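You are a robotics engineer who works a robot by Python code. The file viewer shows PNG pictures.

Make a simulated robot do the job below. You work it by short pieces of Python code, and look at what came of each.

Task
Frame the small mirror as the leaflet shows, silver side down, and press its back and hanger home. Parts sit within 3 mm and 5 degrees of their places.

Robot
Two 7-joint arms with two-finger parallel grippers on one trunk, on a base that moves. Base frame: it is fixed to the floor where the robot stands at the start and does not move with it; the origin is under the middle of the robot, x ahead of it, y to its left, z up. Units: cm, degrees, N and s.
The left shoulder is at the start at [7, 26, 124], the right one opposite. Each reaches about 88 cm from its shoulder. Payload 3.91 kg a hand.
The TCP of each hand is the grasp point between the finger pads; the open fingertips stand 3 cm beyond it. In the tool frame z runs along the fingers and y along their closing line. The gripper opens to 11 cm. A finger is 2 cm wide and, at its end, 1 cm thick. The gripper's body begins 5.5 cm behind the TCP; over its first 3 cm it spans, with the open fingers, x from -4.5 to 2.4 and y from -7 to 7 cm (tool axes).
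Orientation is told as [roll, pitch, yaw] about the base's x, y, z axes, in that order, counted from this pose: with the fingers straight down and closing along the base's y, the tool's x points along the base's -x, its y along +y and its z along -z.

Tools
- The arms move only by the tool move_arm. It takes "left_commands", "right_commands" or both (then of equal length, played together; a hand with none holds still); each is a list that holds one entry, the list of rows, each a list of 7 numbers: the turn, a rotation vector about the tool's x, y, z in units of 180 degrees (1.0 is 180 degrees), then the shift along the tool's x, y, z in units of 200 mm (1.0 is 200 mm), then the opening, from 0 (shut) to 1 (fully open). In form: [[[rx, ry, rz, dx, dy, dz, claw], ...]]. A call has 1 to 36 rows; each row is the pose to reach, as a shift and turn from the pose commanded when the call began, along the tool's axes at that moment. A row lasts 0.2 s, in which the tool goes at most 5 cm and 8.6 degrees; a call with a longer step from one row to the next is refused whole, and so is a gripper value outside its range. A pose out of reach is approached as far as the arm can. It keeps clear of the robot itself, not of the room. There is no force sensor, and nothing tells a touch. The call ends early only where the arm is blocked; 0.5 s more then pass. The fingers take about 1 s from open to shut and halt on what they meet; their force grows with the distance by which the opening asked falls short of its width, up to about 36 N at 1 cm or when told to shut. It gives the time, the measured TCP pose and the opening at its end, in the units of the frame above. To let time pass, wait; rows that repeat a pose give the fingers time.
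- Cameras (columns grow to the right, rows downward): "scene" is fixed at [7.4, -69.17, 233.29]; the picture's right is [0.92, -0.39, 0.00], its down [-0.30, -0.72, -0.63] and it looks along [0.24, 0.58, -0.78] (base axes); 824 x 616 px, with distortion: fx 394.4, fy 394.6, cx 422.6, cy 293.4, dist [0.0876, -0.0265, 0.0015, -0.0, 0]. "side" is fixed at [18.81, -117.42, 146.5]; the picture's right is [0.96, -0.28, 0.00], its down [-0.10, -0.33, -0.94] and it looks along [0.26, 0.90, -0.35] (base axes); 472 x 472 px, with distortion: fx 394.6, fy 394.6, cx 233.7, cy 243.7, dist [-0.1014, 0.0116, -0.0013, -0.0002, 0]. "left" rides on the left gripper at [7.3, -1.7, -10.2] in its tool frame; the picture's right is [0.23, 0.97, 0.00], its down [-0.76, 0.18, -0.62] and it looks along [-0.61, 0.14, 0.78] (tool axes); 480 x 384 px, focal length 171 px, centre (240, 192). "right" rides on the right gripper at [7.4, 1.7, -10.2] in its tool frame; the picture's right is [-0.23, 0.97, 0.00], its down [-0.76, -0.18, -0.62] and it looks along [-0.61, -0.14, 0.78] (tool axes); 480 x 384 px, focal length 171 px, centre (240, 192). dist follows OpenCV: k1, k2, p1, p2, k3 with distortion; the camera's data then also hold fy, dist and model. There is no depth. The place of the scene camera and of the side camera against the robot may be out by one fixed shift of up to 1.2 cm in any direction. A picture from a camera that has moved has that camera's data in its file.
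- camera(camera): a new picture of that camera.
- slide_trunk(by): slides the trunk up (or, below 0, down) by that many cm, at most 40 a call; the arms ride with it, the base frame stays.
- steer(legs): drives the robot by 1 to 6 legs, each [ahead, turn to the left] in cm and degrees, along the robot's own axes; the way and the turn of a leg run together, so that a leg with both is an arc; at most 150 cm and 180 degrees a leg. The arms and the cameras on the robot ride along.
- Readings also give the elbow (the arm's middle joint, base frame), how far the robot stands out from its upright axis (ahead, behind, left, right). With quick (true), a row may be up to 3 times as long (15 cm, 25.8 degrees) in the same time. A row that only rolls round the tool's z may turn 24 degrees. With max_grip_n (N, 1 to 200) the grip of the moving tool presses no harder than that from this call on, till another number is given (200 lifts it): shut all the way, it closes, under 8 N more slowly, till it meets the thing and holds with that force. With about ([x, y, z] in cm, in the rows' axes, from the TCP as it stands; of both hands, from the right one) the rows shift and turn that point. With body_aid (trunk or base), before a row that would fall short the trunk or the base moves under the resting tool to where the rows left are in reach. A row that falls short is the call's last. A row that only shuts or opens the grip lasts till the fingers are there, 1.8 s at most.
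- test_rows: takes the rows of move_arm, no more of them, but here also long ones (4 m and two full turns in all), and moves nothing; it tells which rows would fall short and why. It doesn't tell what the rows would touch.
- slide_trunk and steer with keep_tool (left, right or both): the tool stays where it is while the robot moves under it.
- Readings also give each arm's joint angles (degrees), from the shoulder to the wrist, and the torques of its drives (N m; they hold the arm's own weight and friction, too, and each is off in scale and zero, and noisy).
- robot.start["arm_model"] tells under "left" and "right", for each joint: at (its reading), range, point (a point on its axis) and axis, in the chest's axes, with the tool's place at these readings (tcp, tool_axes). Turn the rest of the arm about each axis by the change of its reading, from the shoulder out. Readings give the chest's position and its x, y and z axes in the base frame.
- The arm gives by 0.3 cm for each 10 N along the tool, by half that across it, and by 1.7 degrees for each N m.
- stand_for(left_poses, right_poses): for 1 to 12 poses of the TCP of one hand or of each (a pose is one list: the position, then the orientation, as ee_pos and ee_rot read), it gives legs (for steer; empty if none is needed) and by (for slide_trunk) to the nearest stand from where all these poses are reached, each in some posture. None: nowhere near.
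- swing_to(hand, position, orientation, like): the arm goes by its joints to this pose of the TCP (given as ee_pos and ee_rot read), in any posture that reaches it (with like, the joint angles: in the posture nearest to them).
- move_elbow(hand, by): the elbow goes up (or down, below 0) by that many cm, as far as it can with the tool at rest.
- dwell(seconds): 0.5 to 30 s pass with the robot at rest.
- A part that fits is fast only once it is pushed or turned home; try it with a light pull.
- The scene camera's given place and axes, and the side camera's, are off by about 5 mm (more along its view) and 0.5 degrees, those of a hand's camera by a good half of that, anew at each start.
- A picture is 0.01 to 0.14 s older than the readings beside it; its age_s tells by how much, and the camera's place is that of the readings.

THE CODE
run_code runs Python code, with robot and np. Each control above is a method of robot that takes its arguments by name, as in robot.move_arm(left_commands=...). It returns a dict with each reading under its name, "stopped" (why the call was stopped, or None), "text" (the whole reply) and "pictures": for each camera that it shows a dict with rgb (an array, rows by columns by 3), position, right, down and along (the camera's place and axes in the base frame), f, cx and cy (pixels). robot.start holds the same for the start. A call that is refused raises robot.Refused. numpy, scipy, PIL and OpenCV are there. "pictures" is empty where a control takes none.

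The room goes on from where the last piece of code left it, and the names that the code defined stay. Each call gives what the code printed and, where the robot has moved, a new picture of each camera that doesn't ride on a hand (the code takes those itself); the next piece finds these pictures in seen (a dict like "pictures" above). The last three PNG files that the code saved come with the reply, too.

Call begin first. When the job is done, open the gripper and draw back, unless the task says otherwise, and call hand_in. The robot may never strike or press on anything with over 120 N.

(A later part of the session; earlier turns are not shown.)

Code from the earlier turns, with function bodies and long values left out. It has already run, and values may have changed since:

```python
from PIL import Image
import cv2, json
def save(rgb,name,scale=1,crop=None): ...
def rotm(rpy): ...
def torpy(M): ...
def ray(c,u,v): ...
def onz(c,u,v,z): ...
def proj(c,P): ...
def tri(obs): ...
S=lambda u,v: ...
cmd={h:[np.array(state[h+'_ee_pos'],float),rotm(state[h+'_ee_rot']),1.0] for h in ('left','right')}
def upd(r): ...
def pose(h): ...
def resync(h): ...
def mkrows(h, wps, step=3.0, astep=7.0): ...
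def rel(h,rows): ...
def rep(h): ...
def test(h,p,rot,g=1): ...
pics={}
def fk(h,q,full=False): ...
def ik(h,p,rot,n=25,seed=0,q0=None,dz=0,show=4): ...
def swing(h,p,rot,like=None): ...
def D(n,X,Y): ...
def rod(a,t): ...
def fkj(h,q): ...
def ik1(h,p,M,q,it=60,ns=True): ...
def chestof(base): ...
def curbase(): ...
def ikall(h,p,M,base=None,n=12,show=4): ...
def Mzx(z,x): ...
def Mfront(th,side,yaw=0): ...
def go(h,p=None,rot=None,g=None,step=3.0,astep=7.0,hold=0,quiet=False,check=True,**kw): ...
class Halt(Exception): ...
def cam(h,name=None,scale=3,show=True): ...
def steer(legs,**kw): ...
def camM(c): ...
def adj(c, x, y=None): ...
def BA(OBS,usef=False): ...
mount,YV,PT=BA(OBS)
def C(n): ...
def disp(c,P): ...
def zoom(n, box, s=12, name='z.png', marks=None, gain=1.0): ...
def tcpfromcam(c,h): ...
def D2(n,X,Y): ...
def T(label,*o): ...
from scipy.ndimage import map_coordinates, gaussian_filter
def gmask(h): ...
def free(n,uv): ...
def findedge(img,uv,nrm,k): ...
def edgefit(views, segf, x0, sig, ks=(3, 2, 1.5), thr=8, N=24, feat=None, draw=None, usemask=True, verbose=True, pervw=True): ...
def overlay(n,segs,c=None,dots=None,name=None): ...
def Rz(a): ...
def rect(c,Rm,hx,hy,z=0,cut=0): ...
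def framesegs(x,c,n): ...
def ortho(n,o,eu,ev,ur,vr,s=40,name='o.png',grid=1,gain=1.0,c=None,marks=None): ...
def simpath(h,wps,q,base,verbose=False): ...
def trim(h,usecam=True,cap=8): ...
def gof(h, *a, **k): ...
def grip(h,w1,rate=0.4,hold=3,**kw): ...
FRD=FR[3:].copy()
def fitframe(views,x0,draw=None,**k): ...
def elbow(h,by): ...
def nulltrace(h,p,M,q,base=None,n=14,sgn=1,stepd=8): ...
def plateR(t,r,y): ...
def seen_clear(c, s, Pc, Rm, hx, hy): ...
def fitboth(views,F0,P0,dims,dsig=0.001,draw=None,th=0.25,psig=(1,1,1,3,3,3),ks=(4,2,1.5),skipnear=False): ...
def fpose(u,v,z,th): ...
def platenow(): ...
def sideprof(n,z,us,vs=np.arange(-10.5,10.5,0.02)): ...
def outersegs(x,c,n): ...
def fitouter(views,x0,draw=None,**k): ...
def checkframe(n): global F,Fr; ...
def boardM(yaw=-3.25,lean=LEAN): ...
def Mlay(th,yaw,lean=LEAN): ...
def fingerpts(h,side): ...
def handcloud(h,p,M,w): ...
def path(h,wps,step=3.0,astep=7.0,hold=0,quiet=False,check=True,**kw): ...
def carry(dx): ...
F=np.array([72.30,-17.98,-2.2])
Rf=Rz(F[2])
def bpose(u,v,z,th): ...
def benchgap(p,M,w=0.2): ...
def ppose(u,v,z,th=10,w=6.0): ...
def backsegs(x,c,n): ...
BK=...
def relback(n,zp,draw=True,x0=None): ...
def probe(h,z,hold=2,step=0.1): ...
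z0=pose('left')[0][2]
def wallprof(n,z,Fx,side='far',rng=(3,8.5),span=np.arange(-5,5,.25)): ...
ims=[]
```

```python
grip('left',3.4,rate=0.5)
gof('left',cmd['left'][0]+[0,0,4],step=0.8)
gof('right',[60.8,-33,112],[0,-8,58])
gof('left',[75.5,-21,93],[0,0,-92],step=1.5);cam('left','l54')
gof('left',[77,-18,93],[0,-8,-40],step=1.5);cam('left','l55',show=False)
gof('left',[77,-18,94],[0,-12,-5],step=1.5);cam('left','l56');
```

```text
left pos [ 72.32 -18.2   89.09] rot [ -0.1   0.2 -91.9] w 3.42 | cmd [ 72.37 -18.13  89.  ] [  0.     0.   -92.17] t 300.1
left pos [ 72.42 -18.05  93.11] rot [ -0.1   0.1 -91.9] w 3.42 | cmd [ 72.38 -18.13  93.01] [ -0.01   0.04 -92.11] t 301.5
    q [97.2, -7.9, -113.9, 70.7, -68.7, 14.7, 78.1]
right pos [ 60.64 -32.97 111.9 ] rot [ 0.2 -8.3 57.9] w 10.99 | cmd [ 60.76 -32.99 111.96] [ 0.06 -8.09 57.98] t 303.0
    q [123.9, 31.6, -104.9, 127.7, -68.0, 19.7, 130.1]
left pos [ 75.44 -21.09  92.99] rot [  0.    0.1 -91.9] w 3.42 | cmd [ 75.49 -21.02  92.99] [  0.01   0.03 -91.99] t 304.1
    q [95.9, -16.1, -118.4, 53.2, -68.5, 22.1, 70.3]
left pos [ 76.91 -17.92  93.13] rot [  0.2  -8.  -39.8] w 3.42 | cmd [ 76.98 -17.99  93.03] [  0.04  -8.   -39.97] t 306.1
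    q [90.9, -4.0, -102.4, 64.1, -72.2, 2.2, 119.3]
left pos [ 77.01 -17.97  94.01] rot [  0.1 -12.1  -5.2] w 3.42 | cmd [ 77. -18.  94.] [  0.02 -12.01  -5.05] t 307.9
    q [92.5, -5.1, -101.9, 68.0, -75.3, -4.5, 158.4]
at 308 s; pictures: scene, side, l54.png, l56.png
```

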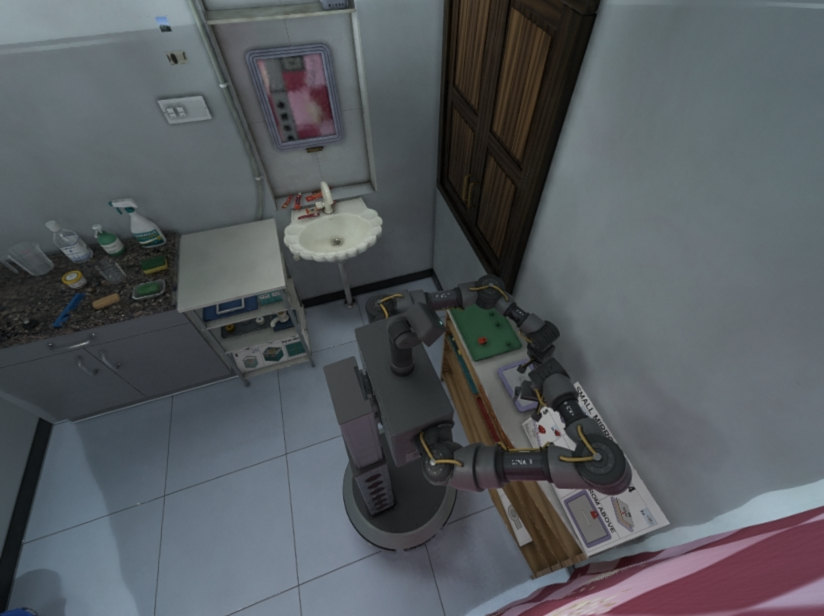

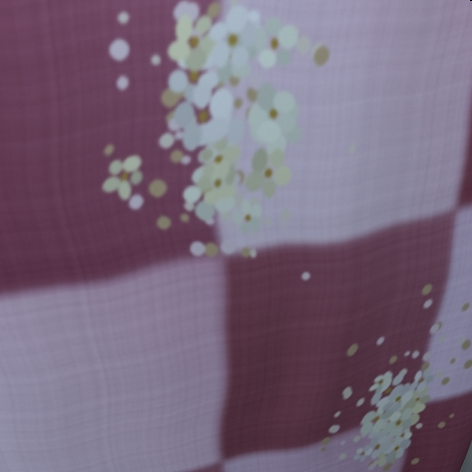

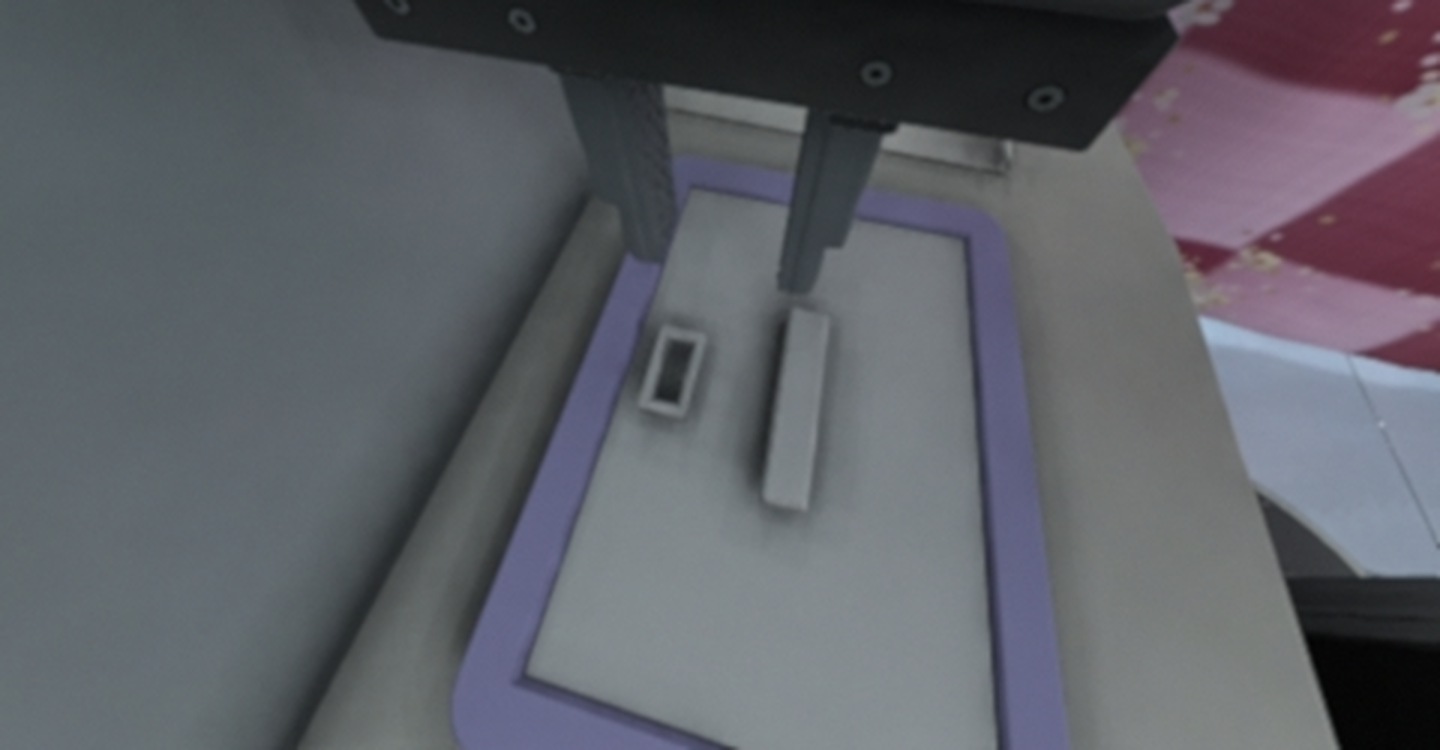

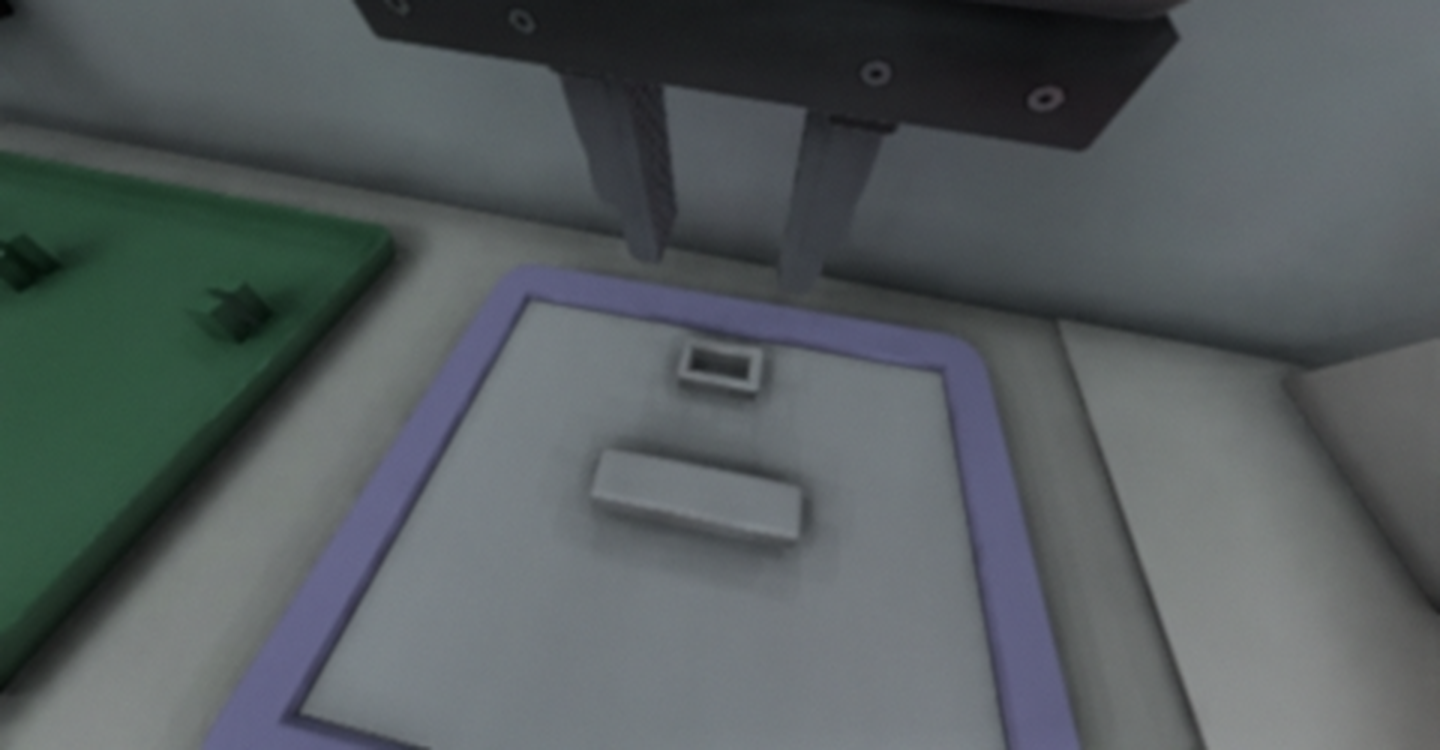

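```python
import inspect
print(cmd['left'][0], torpy(cmd['left'][1]), cmd['left'][2])
print(pose('left'))
for n in ['l54','l55','l56']:
    print(n, pics[n]['position'], pics[n]['along'])
```

```text
[ 77. -18.  94.] [  0.02 -12.01  -5.05] 0.3090909090909091
(array([ 77.01, -17.97,  94.01]), array([[-0.97,  0.09,  0.21],
       [ 0.09,  1.  , -0.02],
       [-0.21,  0.  , -0.98]]))
l54 [ 73.92 -13.73 103.22] [ 0.12 -0.61 -0.78]
l55 [ 69.12 -13.77 102.27] [ 0.64 -0.35 -0.69]
l56 [ 67.55 -18.91 102.52] [ 0.77  0.07 -0.64]
at 308 s; pictures: none, as the robot has not moved
```

```python
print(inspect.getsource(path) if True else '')
print(F,FRD,BK)
ims=[]
for n in ['l54','l55','l56']:
    ims.append(ortho(n,[76.5,-18.1,86.5],[0,-1,0],[-1,0,0],(-4,4),(-4,5),s=60,name=None,gain=1.3))
Image.fromarray(np.hstack(ims)).save('a.png')
save(np.rot90(pics['l56']['rgb'][:250],2),'b.png',3)
```

```text
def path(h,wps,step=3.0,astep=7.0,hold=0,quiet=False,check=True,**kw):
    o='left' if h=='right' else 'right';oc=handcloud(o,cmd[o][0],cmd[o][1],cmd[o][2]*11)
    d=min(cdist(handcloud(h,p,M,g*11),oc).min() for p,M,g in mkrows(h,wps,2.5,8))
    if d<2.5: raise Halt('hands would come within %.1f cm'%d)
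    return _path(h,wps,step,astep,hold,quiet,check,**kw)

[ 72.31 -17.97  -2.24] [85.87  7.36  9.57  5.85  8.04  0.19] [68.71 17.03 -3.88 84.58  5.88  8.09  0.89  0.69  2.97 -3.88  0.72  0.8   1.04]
at 308 s; pictures: a.png, b.png
```

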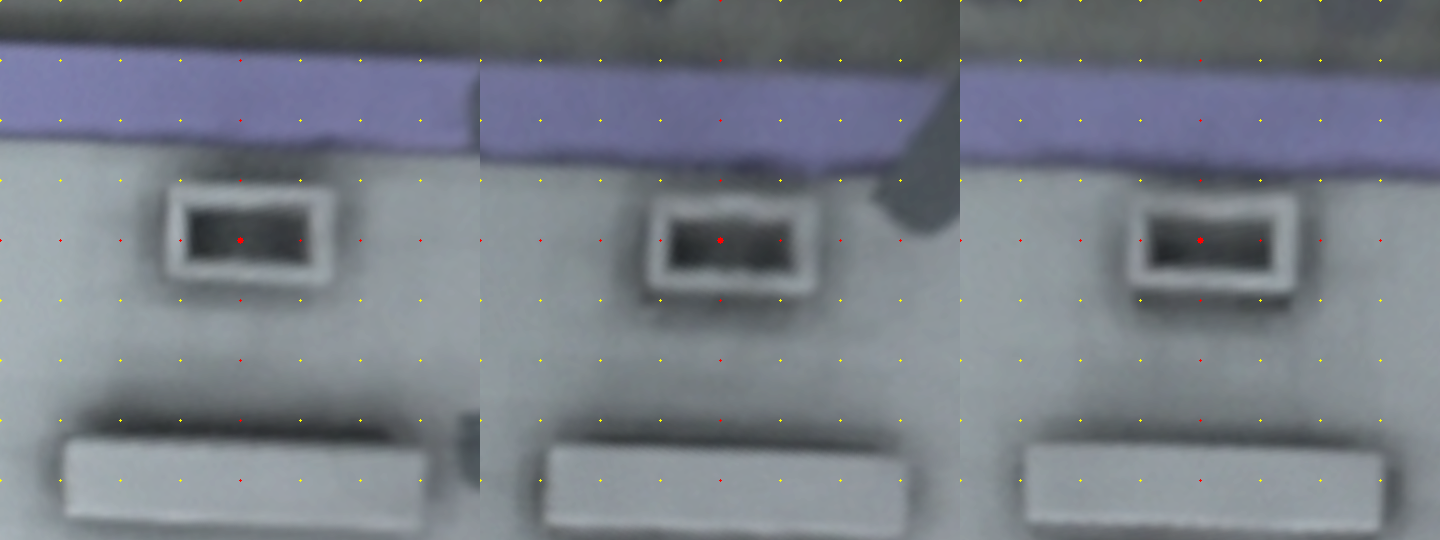

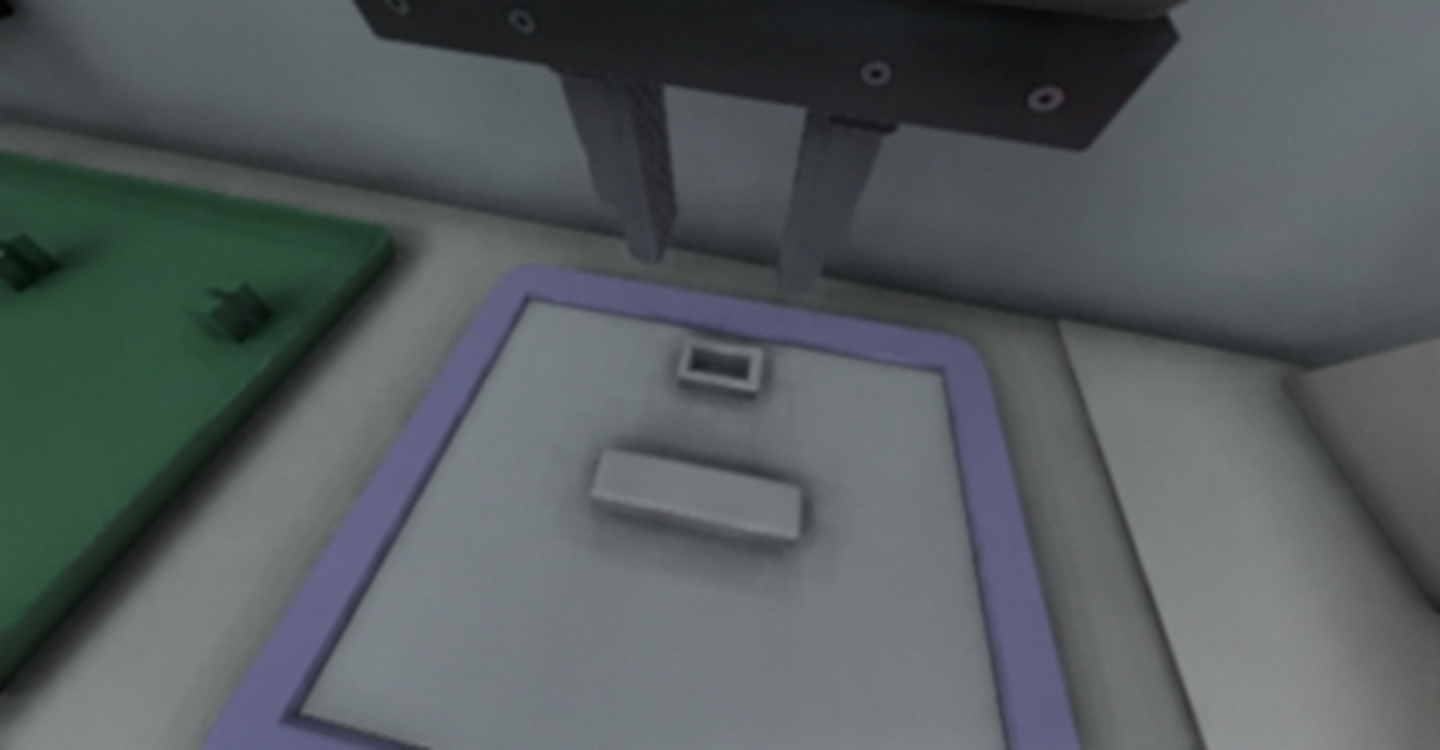

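```python
def socksegs(x,c,n):
    cx,cy,z,yaw,hx,hy,ox,oy=x
    R=Rz(yaw)
    return [s[:2] for s in rect([cx,cy,z],R,hx,hy,0,0.1)]+[s[:2] for s in rect([cx,cy,z],R,ox,oy,0,0.1)]
SK=edgefit(['l54','l55','l56'],socksegs,[76.5,-18.25,86.55,-2.3,0.45,1.03,0.8,1.38],[.5,.5,.5,2,.2,.2,.2,.2],ks=(1.5,1.2,1),N=10,usemask=False)
F2=fitframe(['l54','l55','l56'],F)
ims=[]
for n in ['l39','l41','l45','r44','r53','r54']:
    ims.append(ortho(n,[66,6,86.1],[0,-1,0],[-1,0,0],(-4,4),(-4,4),s=55,name=None,gain=1.3))
Image.fromarray(np.vstack([np.hstack(ims[:3]),np.hstack(ims[3:])])).save('a.png')
for n in ['l39','l41','l45','r44','r53','r54']: print(n,pics[n]['position'])
print(list(pics.keys()))
```

```text
n 239 med px 0.18 
 x [ 76.56 -18.32  86.32  -1.71   0.44   1.04   0.82   1.4 ] 
 sd [0.1  0.06 0.2  0.52 0.01 0.01 0.01 0.02]
n 368 med px 0.51 
 x [ 72.37 -18.13  -2.13] 
 sd [0.06 0.06 0.1 ]
l39 [ 61.19  18.25 107.33]
l41 [ 74.12  16.71 109.29]
l45 [ 69.89   9.59 103.37]
r44 [ 61.86 -17.89 109.44]
r53 [ 62.25 -24.53 110.46]
r54 [ 63.42 -18.   109.02]
['r1', 'r2', 'r3', 'r4', 'r5', 'l1', 'l2', 'l3', 'r6', 'r7', 'r8', 'r9', 'scene0', 'l4', 'l5', 'l6', 'l7', 'l8', 'l9', 'r10', 'r11', 'r12', 'r13', 'r14', 'l10', 'l11', 'r15', 'l12', 'r16', 'l13', 'l14', 'r17', 'r18', 'l15', 'r19', 'l16', 'r20', 'l17', 'l18', 'r21', 'l19', 'r22', 'l20', 'r23', 'r24', 'r25', 'r26', 'l21', 'r27', 'r28', 'r29', 'l22', 'l23', 'r30', 'l24', 'r31', 'l25', 'r32', 'l26', 'r33', 'l27', 'r34', 'l28', 'r35', 'r36', 'l29', 'r37', 'r38', 'r39', 'l30', 'l31', 'r40', 'l32', 'r41', 'l33', 'l34', 'l35', 'r42', 'r43', 'r44', 'r45', 'r46', 'l36', 'r47', 'r48', 'r49', 'r50', 'r51', 'l37', 'r52', 'l38', 'r53', 'r54', 'l39', 'l40', 'l41', 'l42', 'l43', 'l44', 'l45', 'l46', 'l47', 'r55', 'l48', 'l49', 'l50', 'r56', 'l51',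 'r57', 'l52', 'r58', 'l53', 'r59', 'l54', 'l55', 'l56']
at 308 s; pictures: a.png
```

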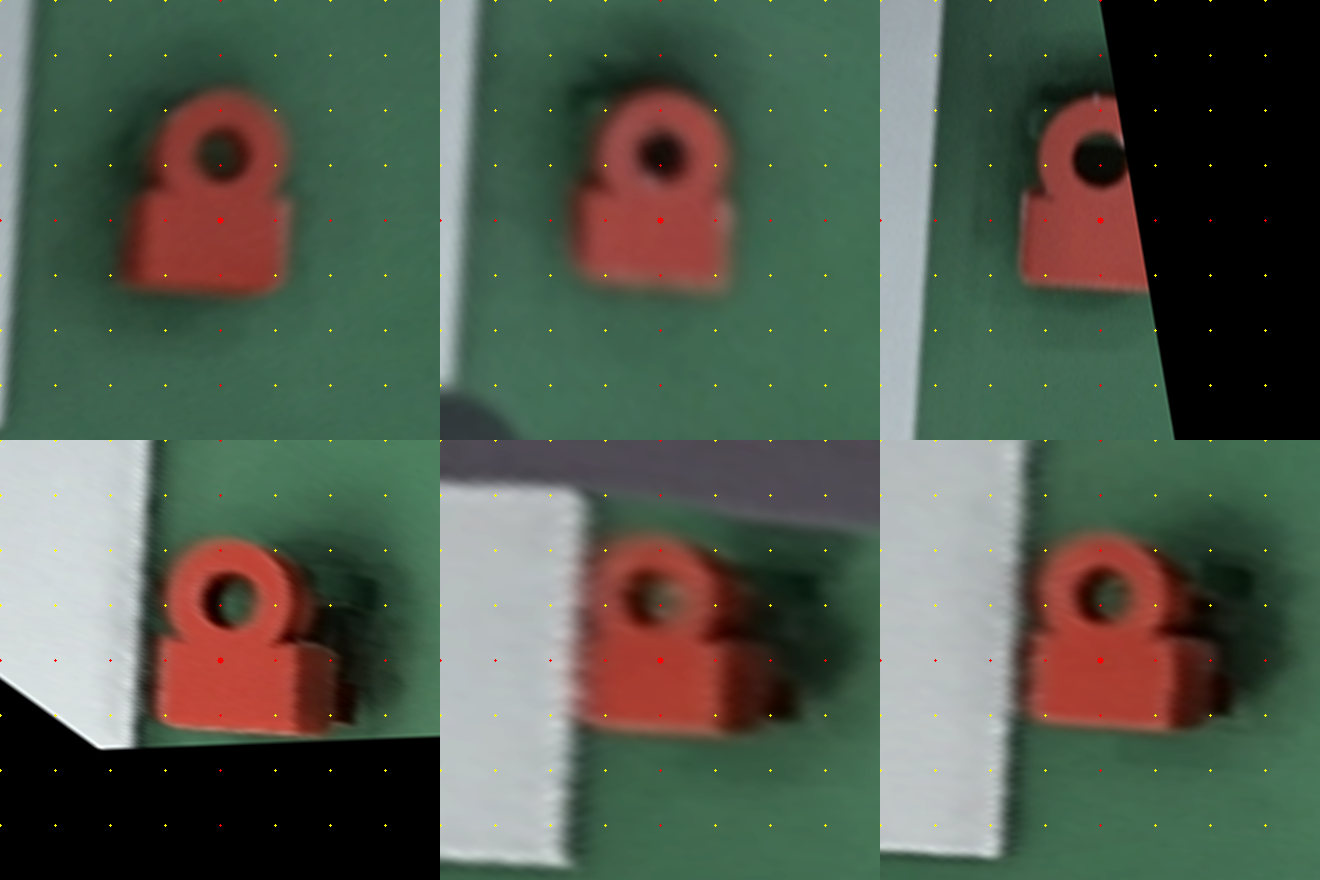

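```python
gof('left',[70,-8,99],[0,-8,-12],g=5/11)
gof('left',[67,6,96],[0,-5,-12])
cam('left','l57')
```

```text
left pos [69.96 -7.99 98.85] rot [ -0.1  -8.2 -11.7] w 5.0 | cmd [70.   -8.   98.97] [ -0.03  -8.05 -11.94] t 309.5
    q [104.0, 12.2, -107.0, 102.0, -71.6, 2.5, 167.8]
left pos [66.9   5.97 96.13] rot [ -0.1  -5.2 -12. ] w 5.0 | cmd [66.97  6.   96.02] [ -0.03  -5.02 -12.01] t 311.0
    q [103.1, 32.5, -111.7, 114.4, -70.3, -0.5, 158.6]
at 311 s; pictures: scene, side, l57.png
```

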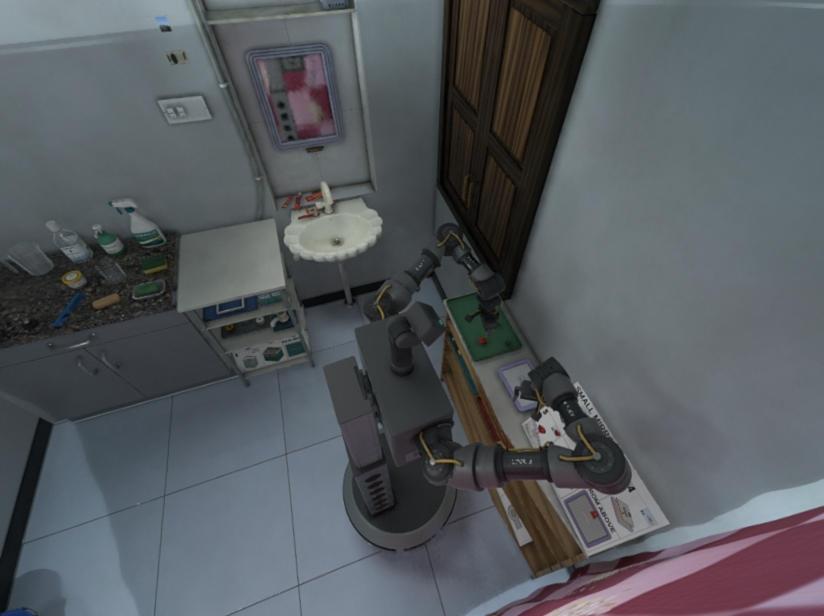

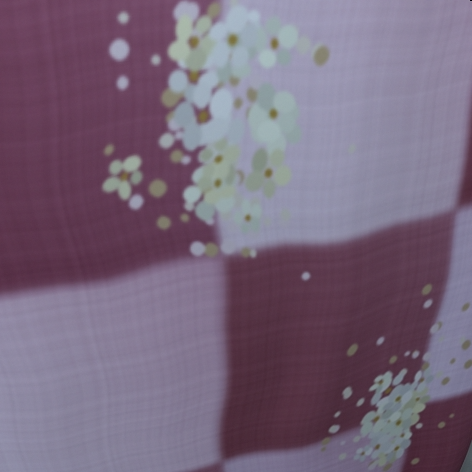

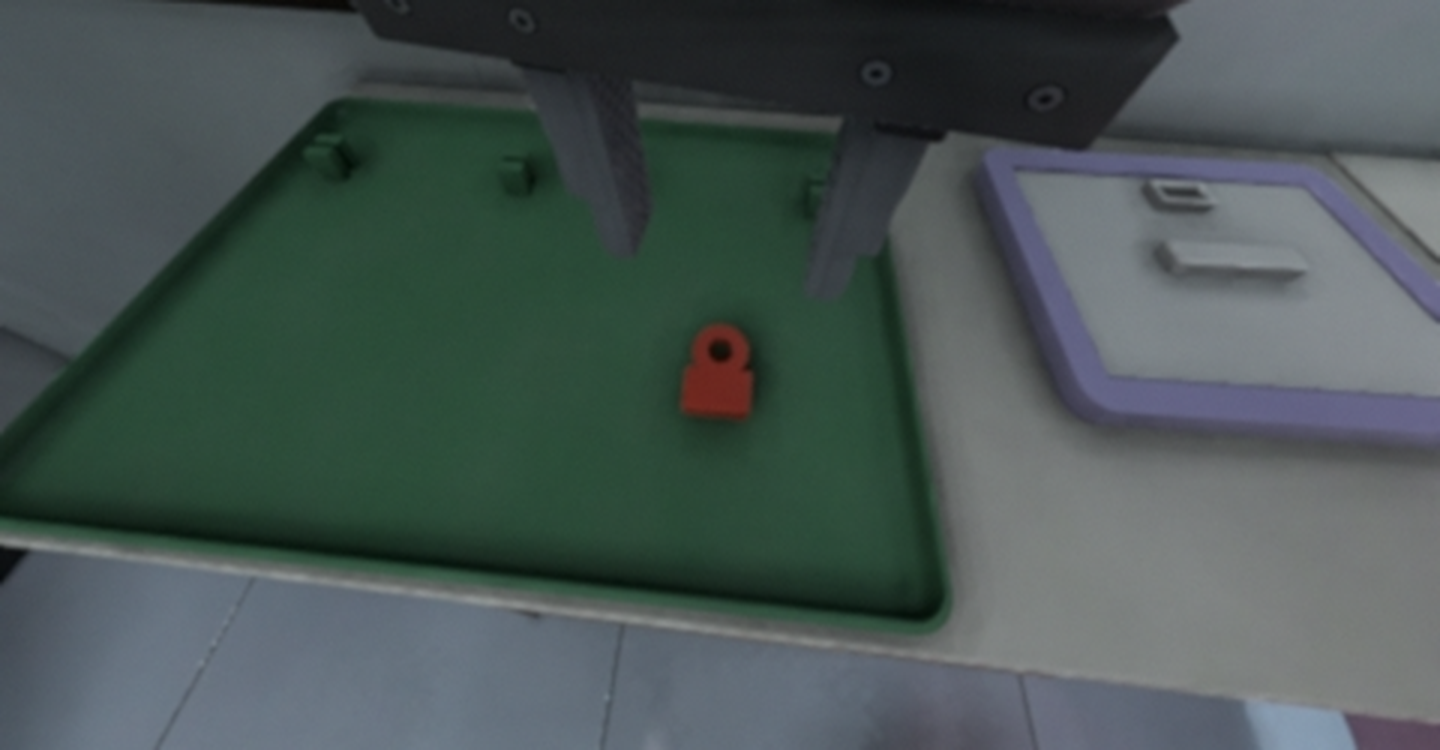

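```python
for j in robot.start['arm_model']['left']['joints'] if 'joints' in robot.start['arm_model']['left'] else []:
    print(j['range'])
print(robot.start['arm_model']['left'].keys())
gof('left',[68,6,92],[0,0,-12]);cam('left','l58',show=False)
gof('left',[65,6,91.5],[0,-35,-12]);cam('left','l59',show=False)
zoom('l58',(450,200,1000,600),6,'a.png',gain=1.4);zoom('l59',(450,200,1000,600),6,'b.png',gain=1.4)
```

```text
dict_keys(['at', 'range', 'point', 'axis', 'slides', 'tcp', 'tool_axes'])
left pos [67.87  5.99 92.06] rot [  0.1  -0.2 -12.1] w 5.0 | cmd [67.98  6.01 92.02] [  0.03  -0.05 -12.02] t 311.9
    q [98.2, 29.5, -113.3, 105.7, -69.6, 1.6, 153.0]
left pos [64.92  5.97 91.5 ] rot [  0.  -35.  -11.9] w 5.0 | cmd [65.    6.02 91.5 ] [  0.   -35.   -11.99] t 313.6
    q [92.3, 38.6, -115.8, 133.3, -61.5, -49.3, 164.8]
at 314 s; pictures: scene, side, a.png, b.png
```

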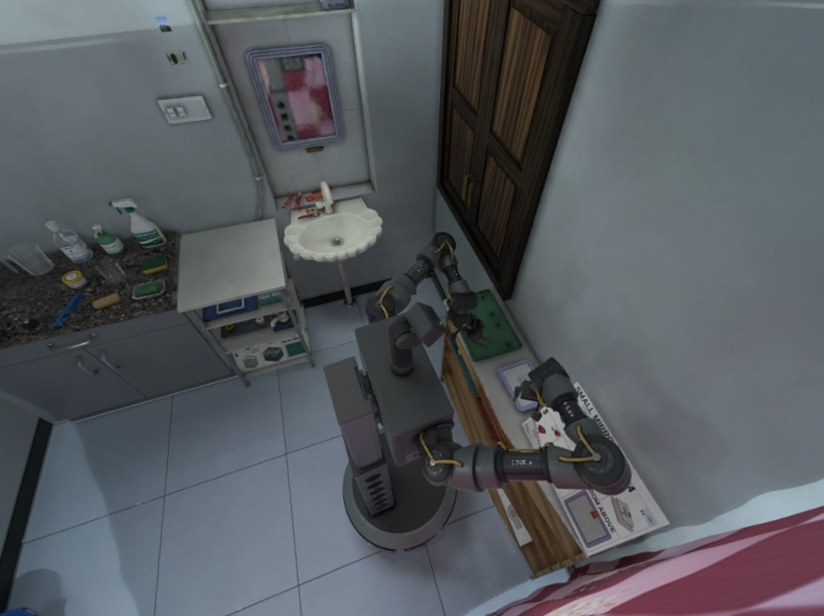

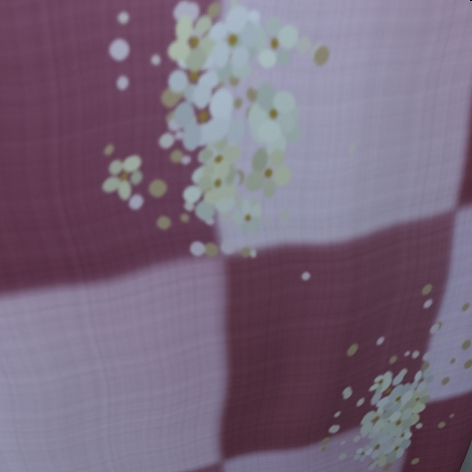

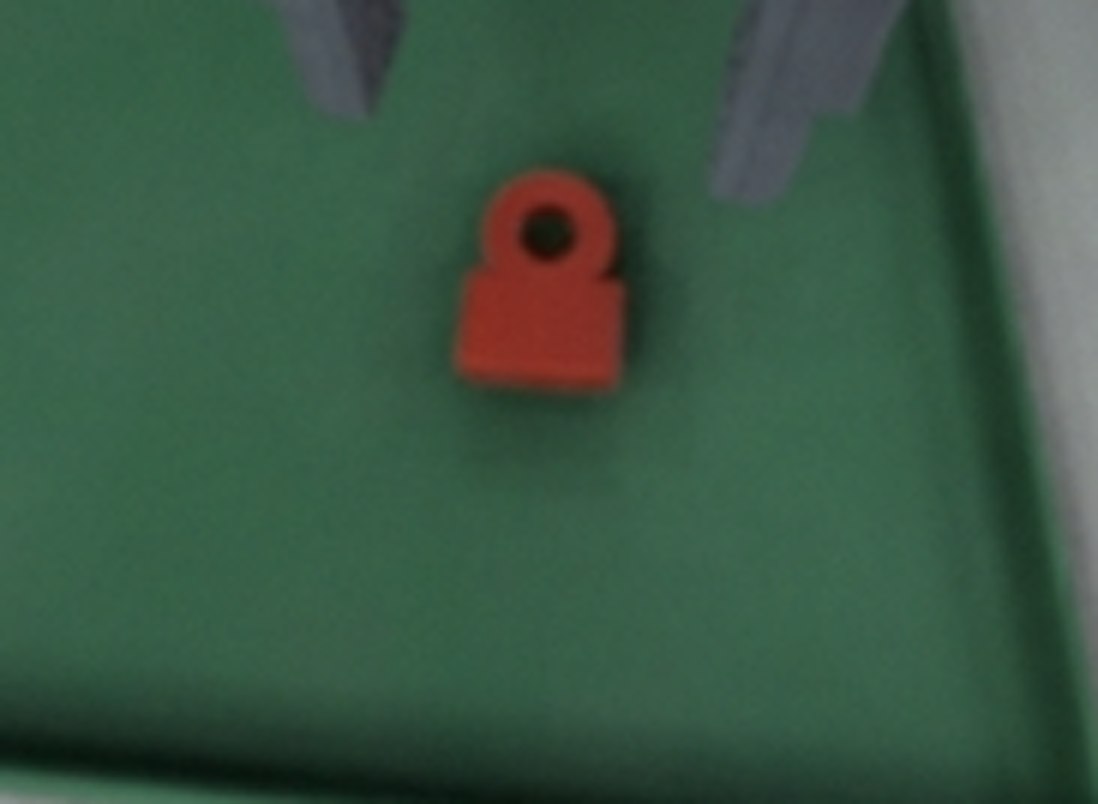

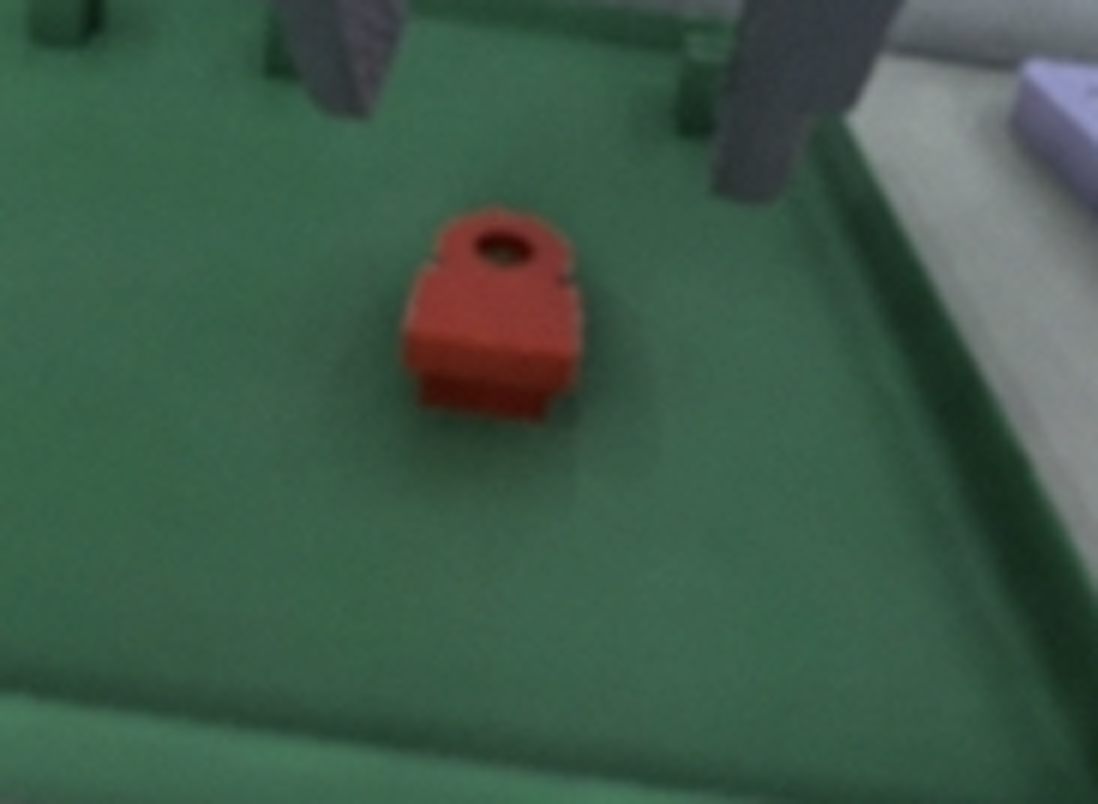

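```python
print(robot.start['arm_model']['left']['range'])
gof('left',[65.8,6,94],[0,-15,-50])
gof('left',[65.8,6,91.5],[0,-35,-92]);cam('left','l60',show=False)
gof('left',[65.8,4.0,92],[0,0,-92]);cam('left','l61',show=False)
zoom('l60',(450,200,1000,600),6,'a.png',gain=1.4);zoom('l61',(450,200,1000,600),6,'b.png',gain=1.4)
```

```text
[[-66.0, 170.0], [-23.0, 147.0], [-147.0, 147.0], [2.0, 144.0], [-84.0, 84.0], [-115.0, 115.0], [-172.0, 172.0]]
left pos [65.83  5.97 93.95] rot [  0.2 -15.  -50. ] w 5.0 | cmd [65.83  6.   93.98] [  0.05 -14.99 -50.01] t 315.6
    q [99.2, 41.0, -111.8, 120.1, -59.6, -8.7, 116.4]
left pos [65.8   5.91 91.49] rot [  0.3 -35.2 -92.3] w 5.0 | cmd [65.81  5.98 91.51] [  0.07 -35.04 -92.09] t 317.6
    q [91.2, 50.5, -112.9, 108.5, -39.7, 14.1, 56.5]
left pos [65.9   4.12 92.13] rot [  0.2  -0.1 -91.9] w 5.0 | cmd [65.82  4.03 92.02] [  0.04  -0.02 -91.97] t 319.2
    q [100.6, 27.0, -117.0, 110.8, -65.9, 1.0, 80.0]
at 319 s; pictures: scene, side, a.png, b.png
```

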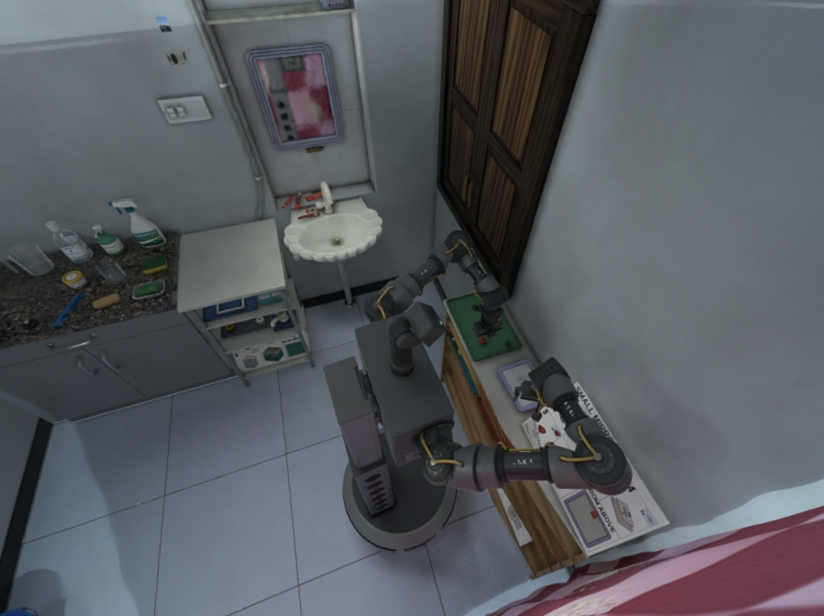

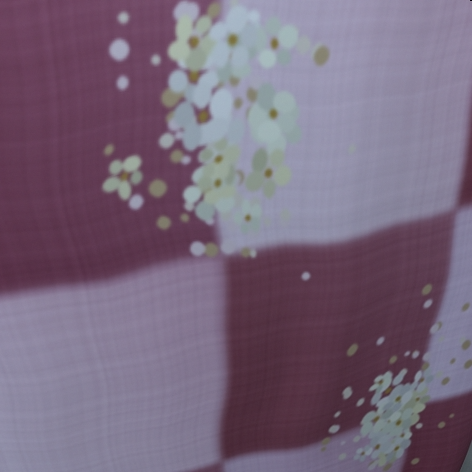

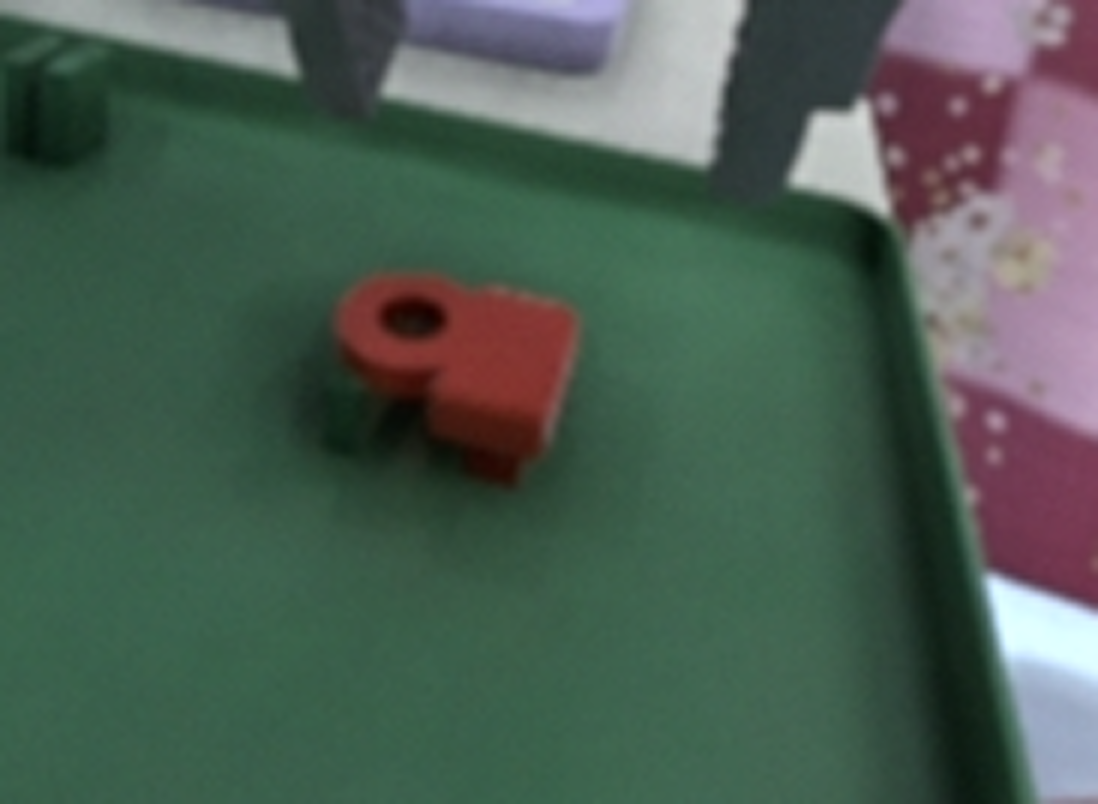

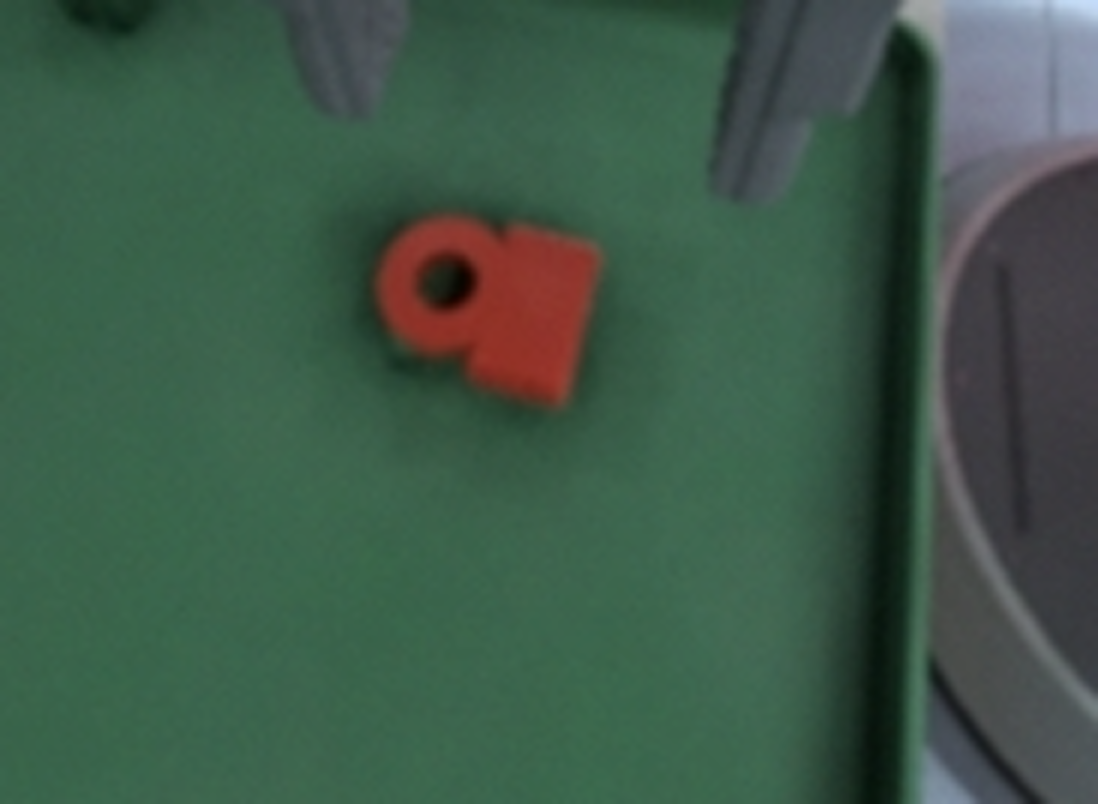

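```python
def hsegs(c0,R,D,c,pegvis=True,top_all=False):
    hx,hy,th,rx,ro,ri,px,phx,phy,pl=D
    c0=np.array(c0,float);P=lambda x,y,z:c0+R@np.array([x,y,z]);cl=R.T@(np.array(c['position'])-c0);S=[]
    # body: rear, +y, -y  (silhouette edges only)
    for (a,b,vis) in [((-hx,-hy*.85),(-hx,hy*.85),cl[0]<-hx),((-hx*.8,hy),(hx*.7,hy),cl[1]>hy),((-hx*.8,-hy),(hx*.7,-hy),cl[1]<-hy)]:
        z=-th if vis else 0
        S.append((P(a[0],a[1],z),P(b[0],b[1],z)))
    # ring outer, far side only
    an=np.radians(np.linspace(-100,100,11))
    for a0,a1 in zip(an[:-1],an[1:]):
        am=(a0+a1)/2;n=np.array([np.cos(am),np.sin(am)]);k=1.01
        far=(cl[:2]-np.array([rx,0])-ro*n)@n<0
        S.append((P(rx+k*ro*np.cos(a0),k*ro*np.sin(a0),0),P(rx+k*ro*np.cos(a1),k*ro*np.sin(a1),0)) if far else None)
    an=np.radians(np.linspace(0,360,9))
    for a0,a1 in zip(an[:-1],an[1:]):
        am=(a0+a1)/2;n=np.array([np.cos(am),np.sin(am)]);k=1.05
        near=(cl[:2]-np.array([rx,0]))@n>0
        S.append((P(rx+k*ri*np.cos(a0),k*ri*np.sin(a0),0),P(rx+k*ri*np.cos(a1),k*ri*np.sin(a1),0)) if near else None)
    zb=-th-pl
    low=cl[2]/np.hypot(cl[0],cl[1])<0.8 and pegvis
    if low and cl[0]<-5:
        S+= [(P(px-phx,-phy*.8,zb),P(px-phx,phy*.8,zb)),(P(px-phx,phy,zb+.05),P(px-phx,phy,zb+.4)),(P(px-phx,-phy,zb+.05),P(px-phx,-phy,zb+.4))]
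    else: S+=[None]*3
    if low and abs(cl[1])>5:
        s=np.sign(cl[1])
        S+= [(P(px-phx*.7,s*phy,zb),P(px+phx*.7,s*phy,zb)),(P(px-phx,s*phy,zb+.05),P(px-phx,s*phy,zb+.35)),(P(px+phx,s*phy,zb+.05),P(px+phx,s*phy,zb+.35))]
    else: S+=[None]*3
    return S
D0=[0.82,1.3,0.8,1.55,1.2,0.5,0,0.4,1.0,0.8]
red=lambda a:np.repeat((np.clip(a[...,0]-a[...,1],-10,255)*2)[...,None],3,2)
def hs(x,c,n): return hsegs(x[:3],Rz(x[3]),x[4:],c)
HV=['l57','l58','l59','l60','l61']
HX=edgefit(HV,hs,[65.6,6.1,86.1,-3]+D0,[.5,.5,.5,3]+[.2]*10,ks=(2.5,1.5,1.2),N=6,feat=red,usemask=False,thr=4)
def showh(n,S,box,s=10,c=None,gain=1.4):
    c=c or adj(pics[n],mount[n[0]]);a=zoom(n,box,s,None,gain=gain).copy();x0,y0=int(box[0]/3),int(box[1]/3)
    for sg in S:
        if sg is None: continue
        q=disp(c,np.array(sg[:2]))/3;q=((q-[x0,y0])*s-.5)
        cv2.line(a,tuple(np.round(q[0]).astype(int).tolist()),tuple(np.round(q[1]).astype(int).tolist()),(0,255,255),1,cv2.LINE_AA)
    return a
ims=[showh(n,hs(HX,pics[n],n),(600,270,810,480),9) for n in HV[1:]]
Image.fromarray(np.vstack([np.hstack(ims[:2]),np.hstack(ims[2:])])).save('a.png')
```

```text
n 504 med px 0.13 
 x [65.6   6.14 86.07 -3.94  0.77  1.28  0.67  1.58  1.13  0.46 -0.07  0.41  0.99  0.88] 
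 sd [0.13 0.06 0.08 0.32 0.12 0.01 0.03 0.12 0.01 0.01 0.12 0.01 0.02 0.03]
at 319 s; pictures: a.png
```

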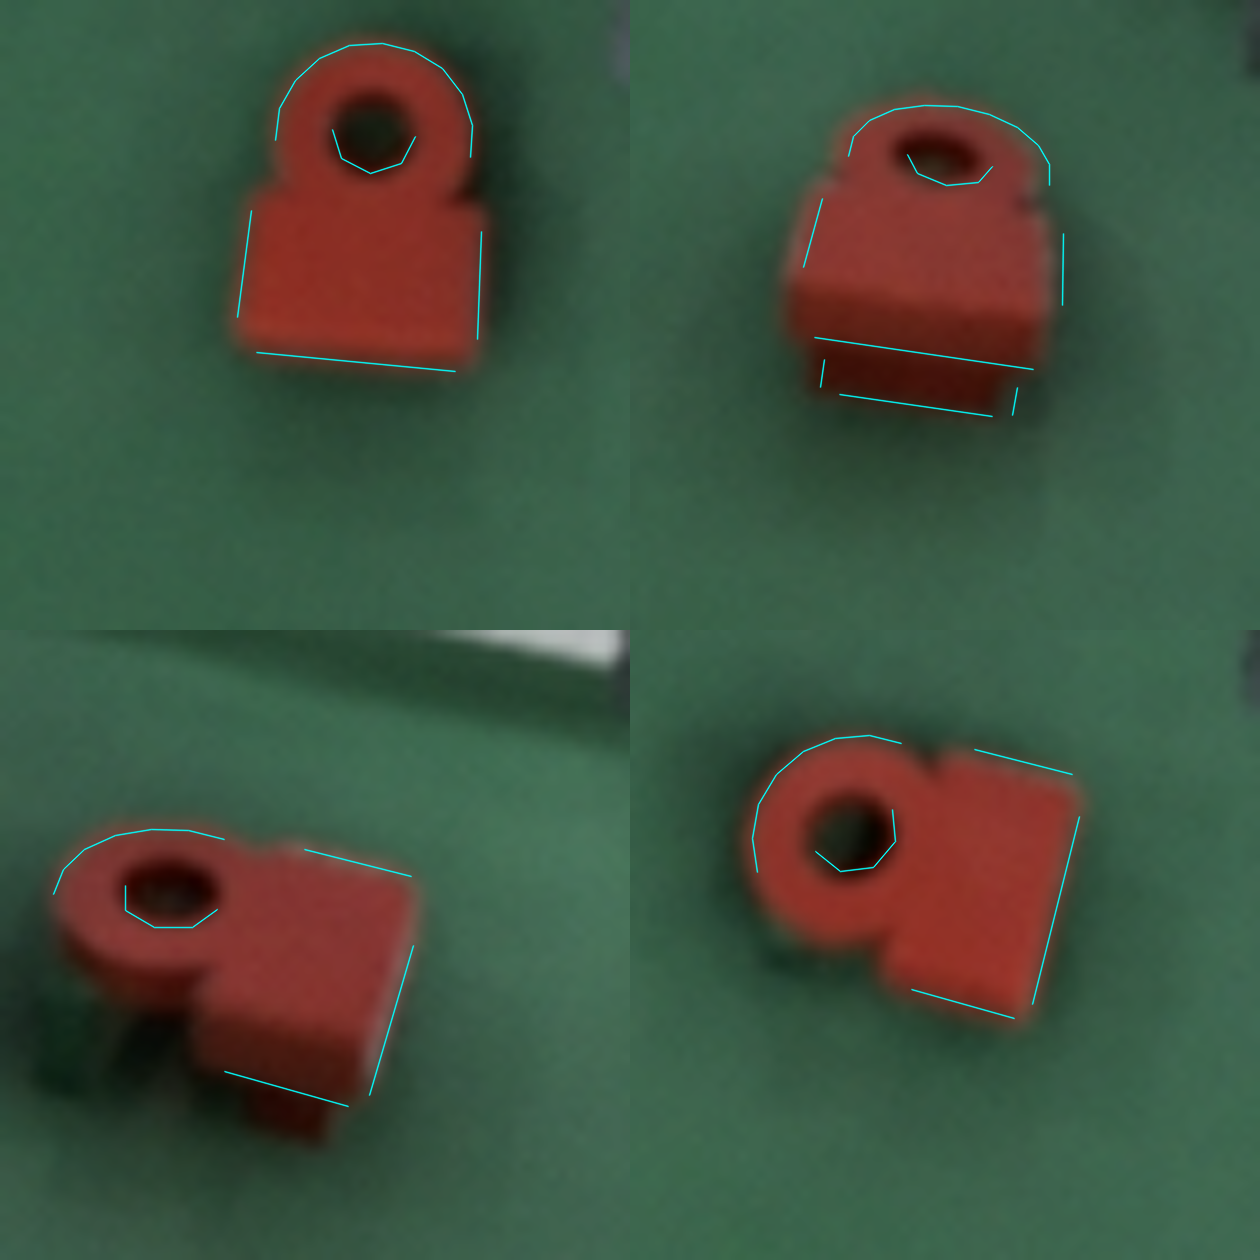

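```python
src=inspect.getsource(hsegs).replace("<0.8 and pegvis","<1.05 and pegvis");exec(src)
def hs(x,c,n):
    S=hsegs(x[:3],Rz(x[3]),x[4:],c)
    if n=='l60':
        hx,hy,th=x[4:7];P=lambda a,b,z:x[:3]+Rz(x[3])@np.array([a,b,z])
        S.append((P(hx,hy,-.25),P(hx,hy,-th+.1)))
    return S
HX=edgefit(HV,hs,np.r_[HX[:4],0.8,1.3,.8,1.58,1.15,.46,-.05,.4,1,.8],[.5,.5,.5,3]+[.2]*10,ks=(2.5,1.5,1.2),N=6,feat=red,usemask=False,thr=4)
ims=[showh(n,hs(HX,pics[n],n),(600,270,810,480),9) for n in HV[2:4]]
Image.fromarray(np.hstack(ims)).save('a.png')
for k in ['TIP','tips','FT','tip']:
    if k in globals(): print(k,globals()[k])
```

```text
n 510 med px 0.13 
 x [65.64  6.14 86.07 -3.96  0.81  1.28  0.67  1.54  1.13  0.46 -0.11  0.41  0.98  0.88] 
 sd [0.05 0.06 0.08 0.32 0.01 0.01 0.03 0.02 0.01 0.01 0.02 0.01 0.02 0.03]
at 319 s; pictures: a.png
```

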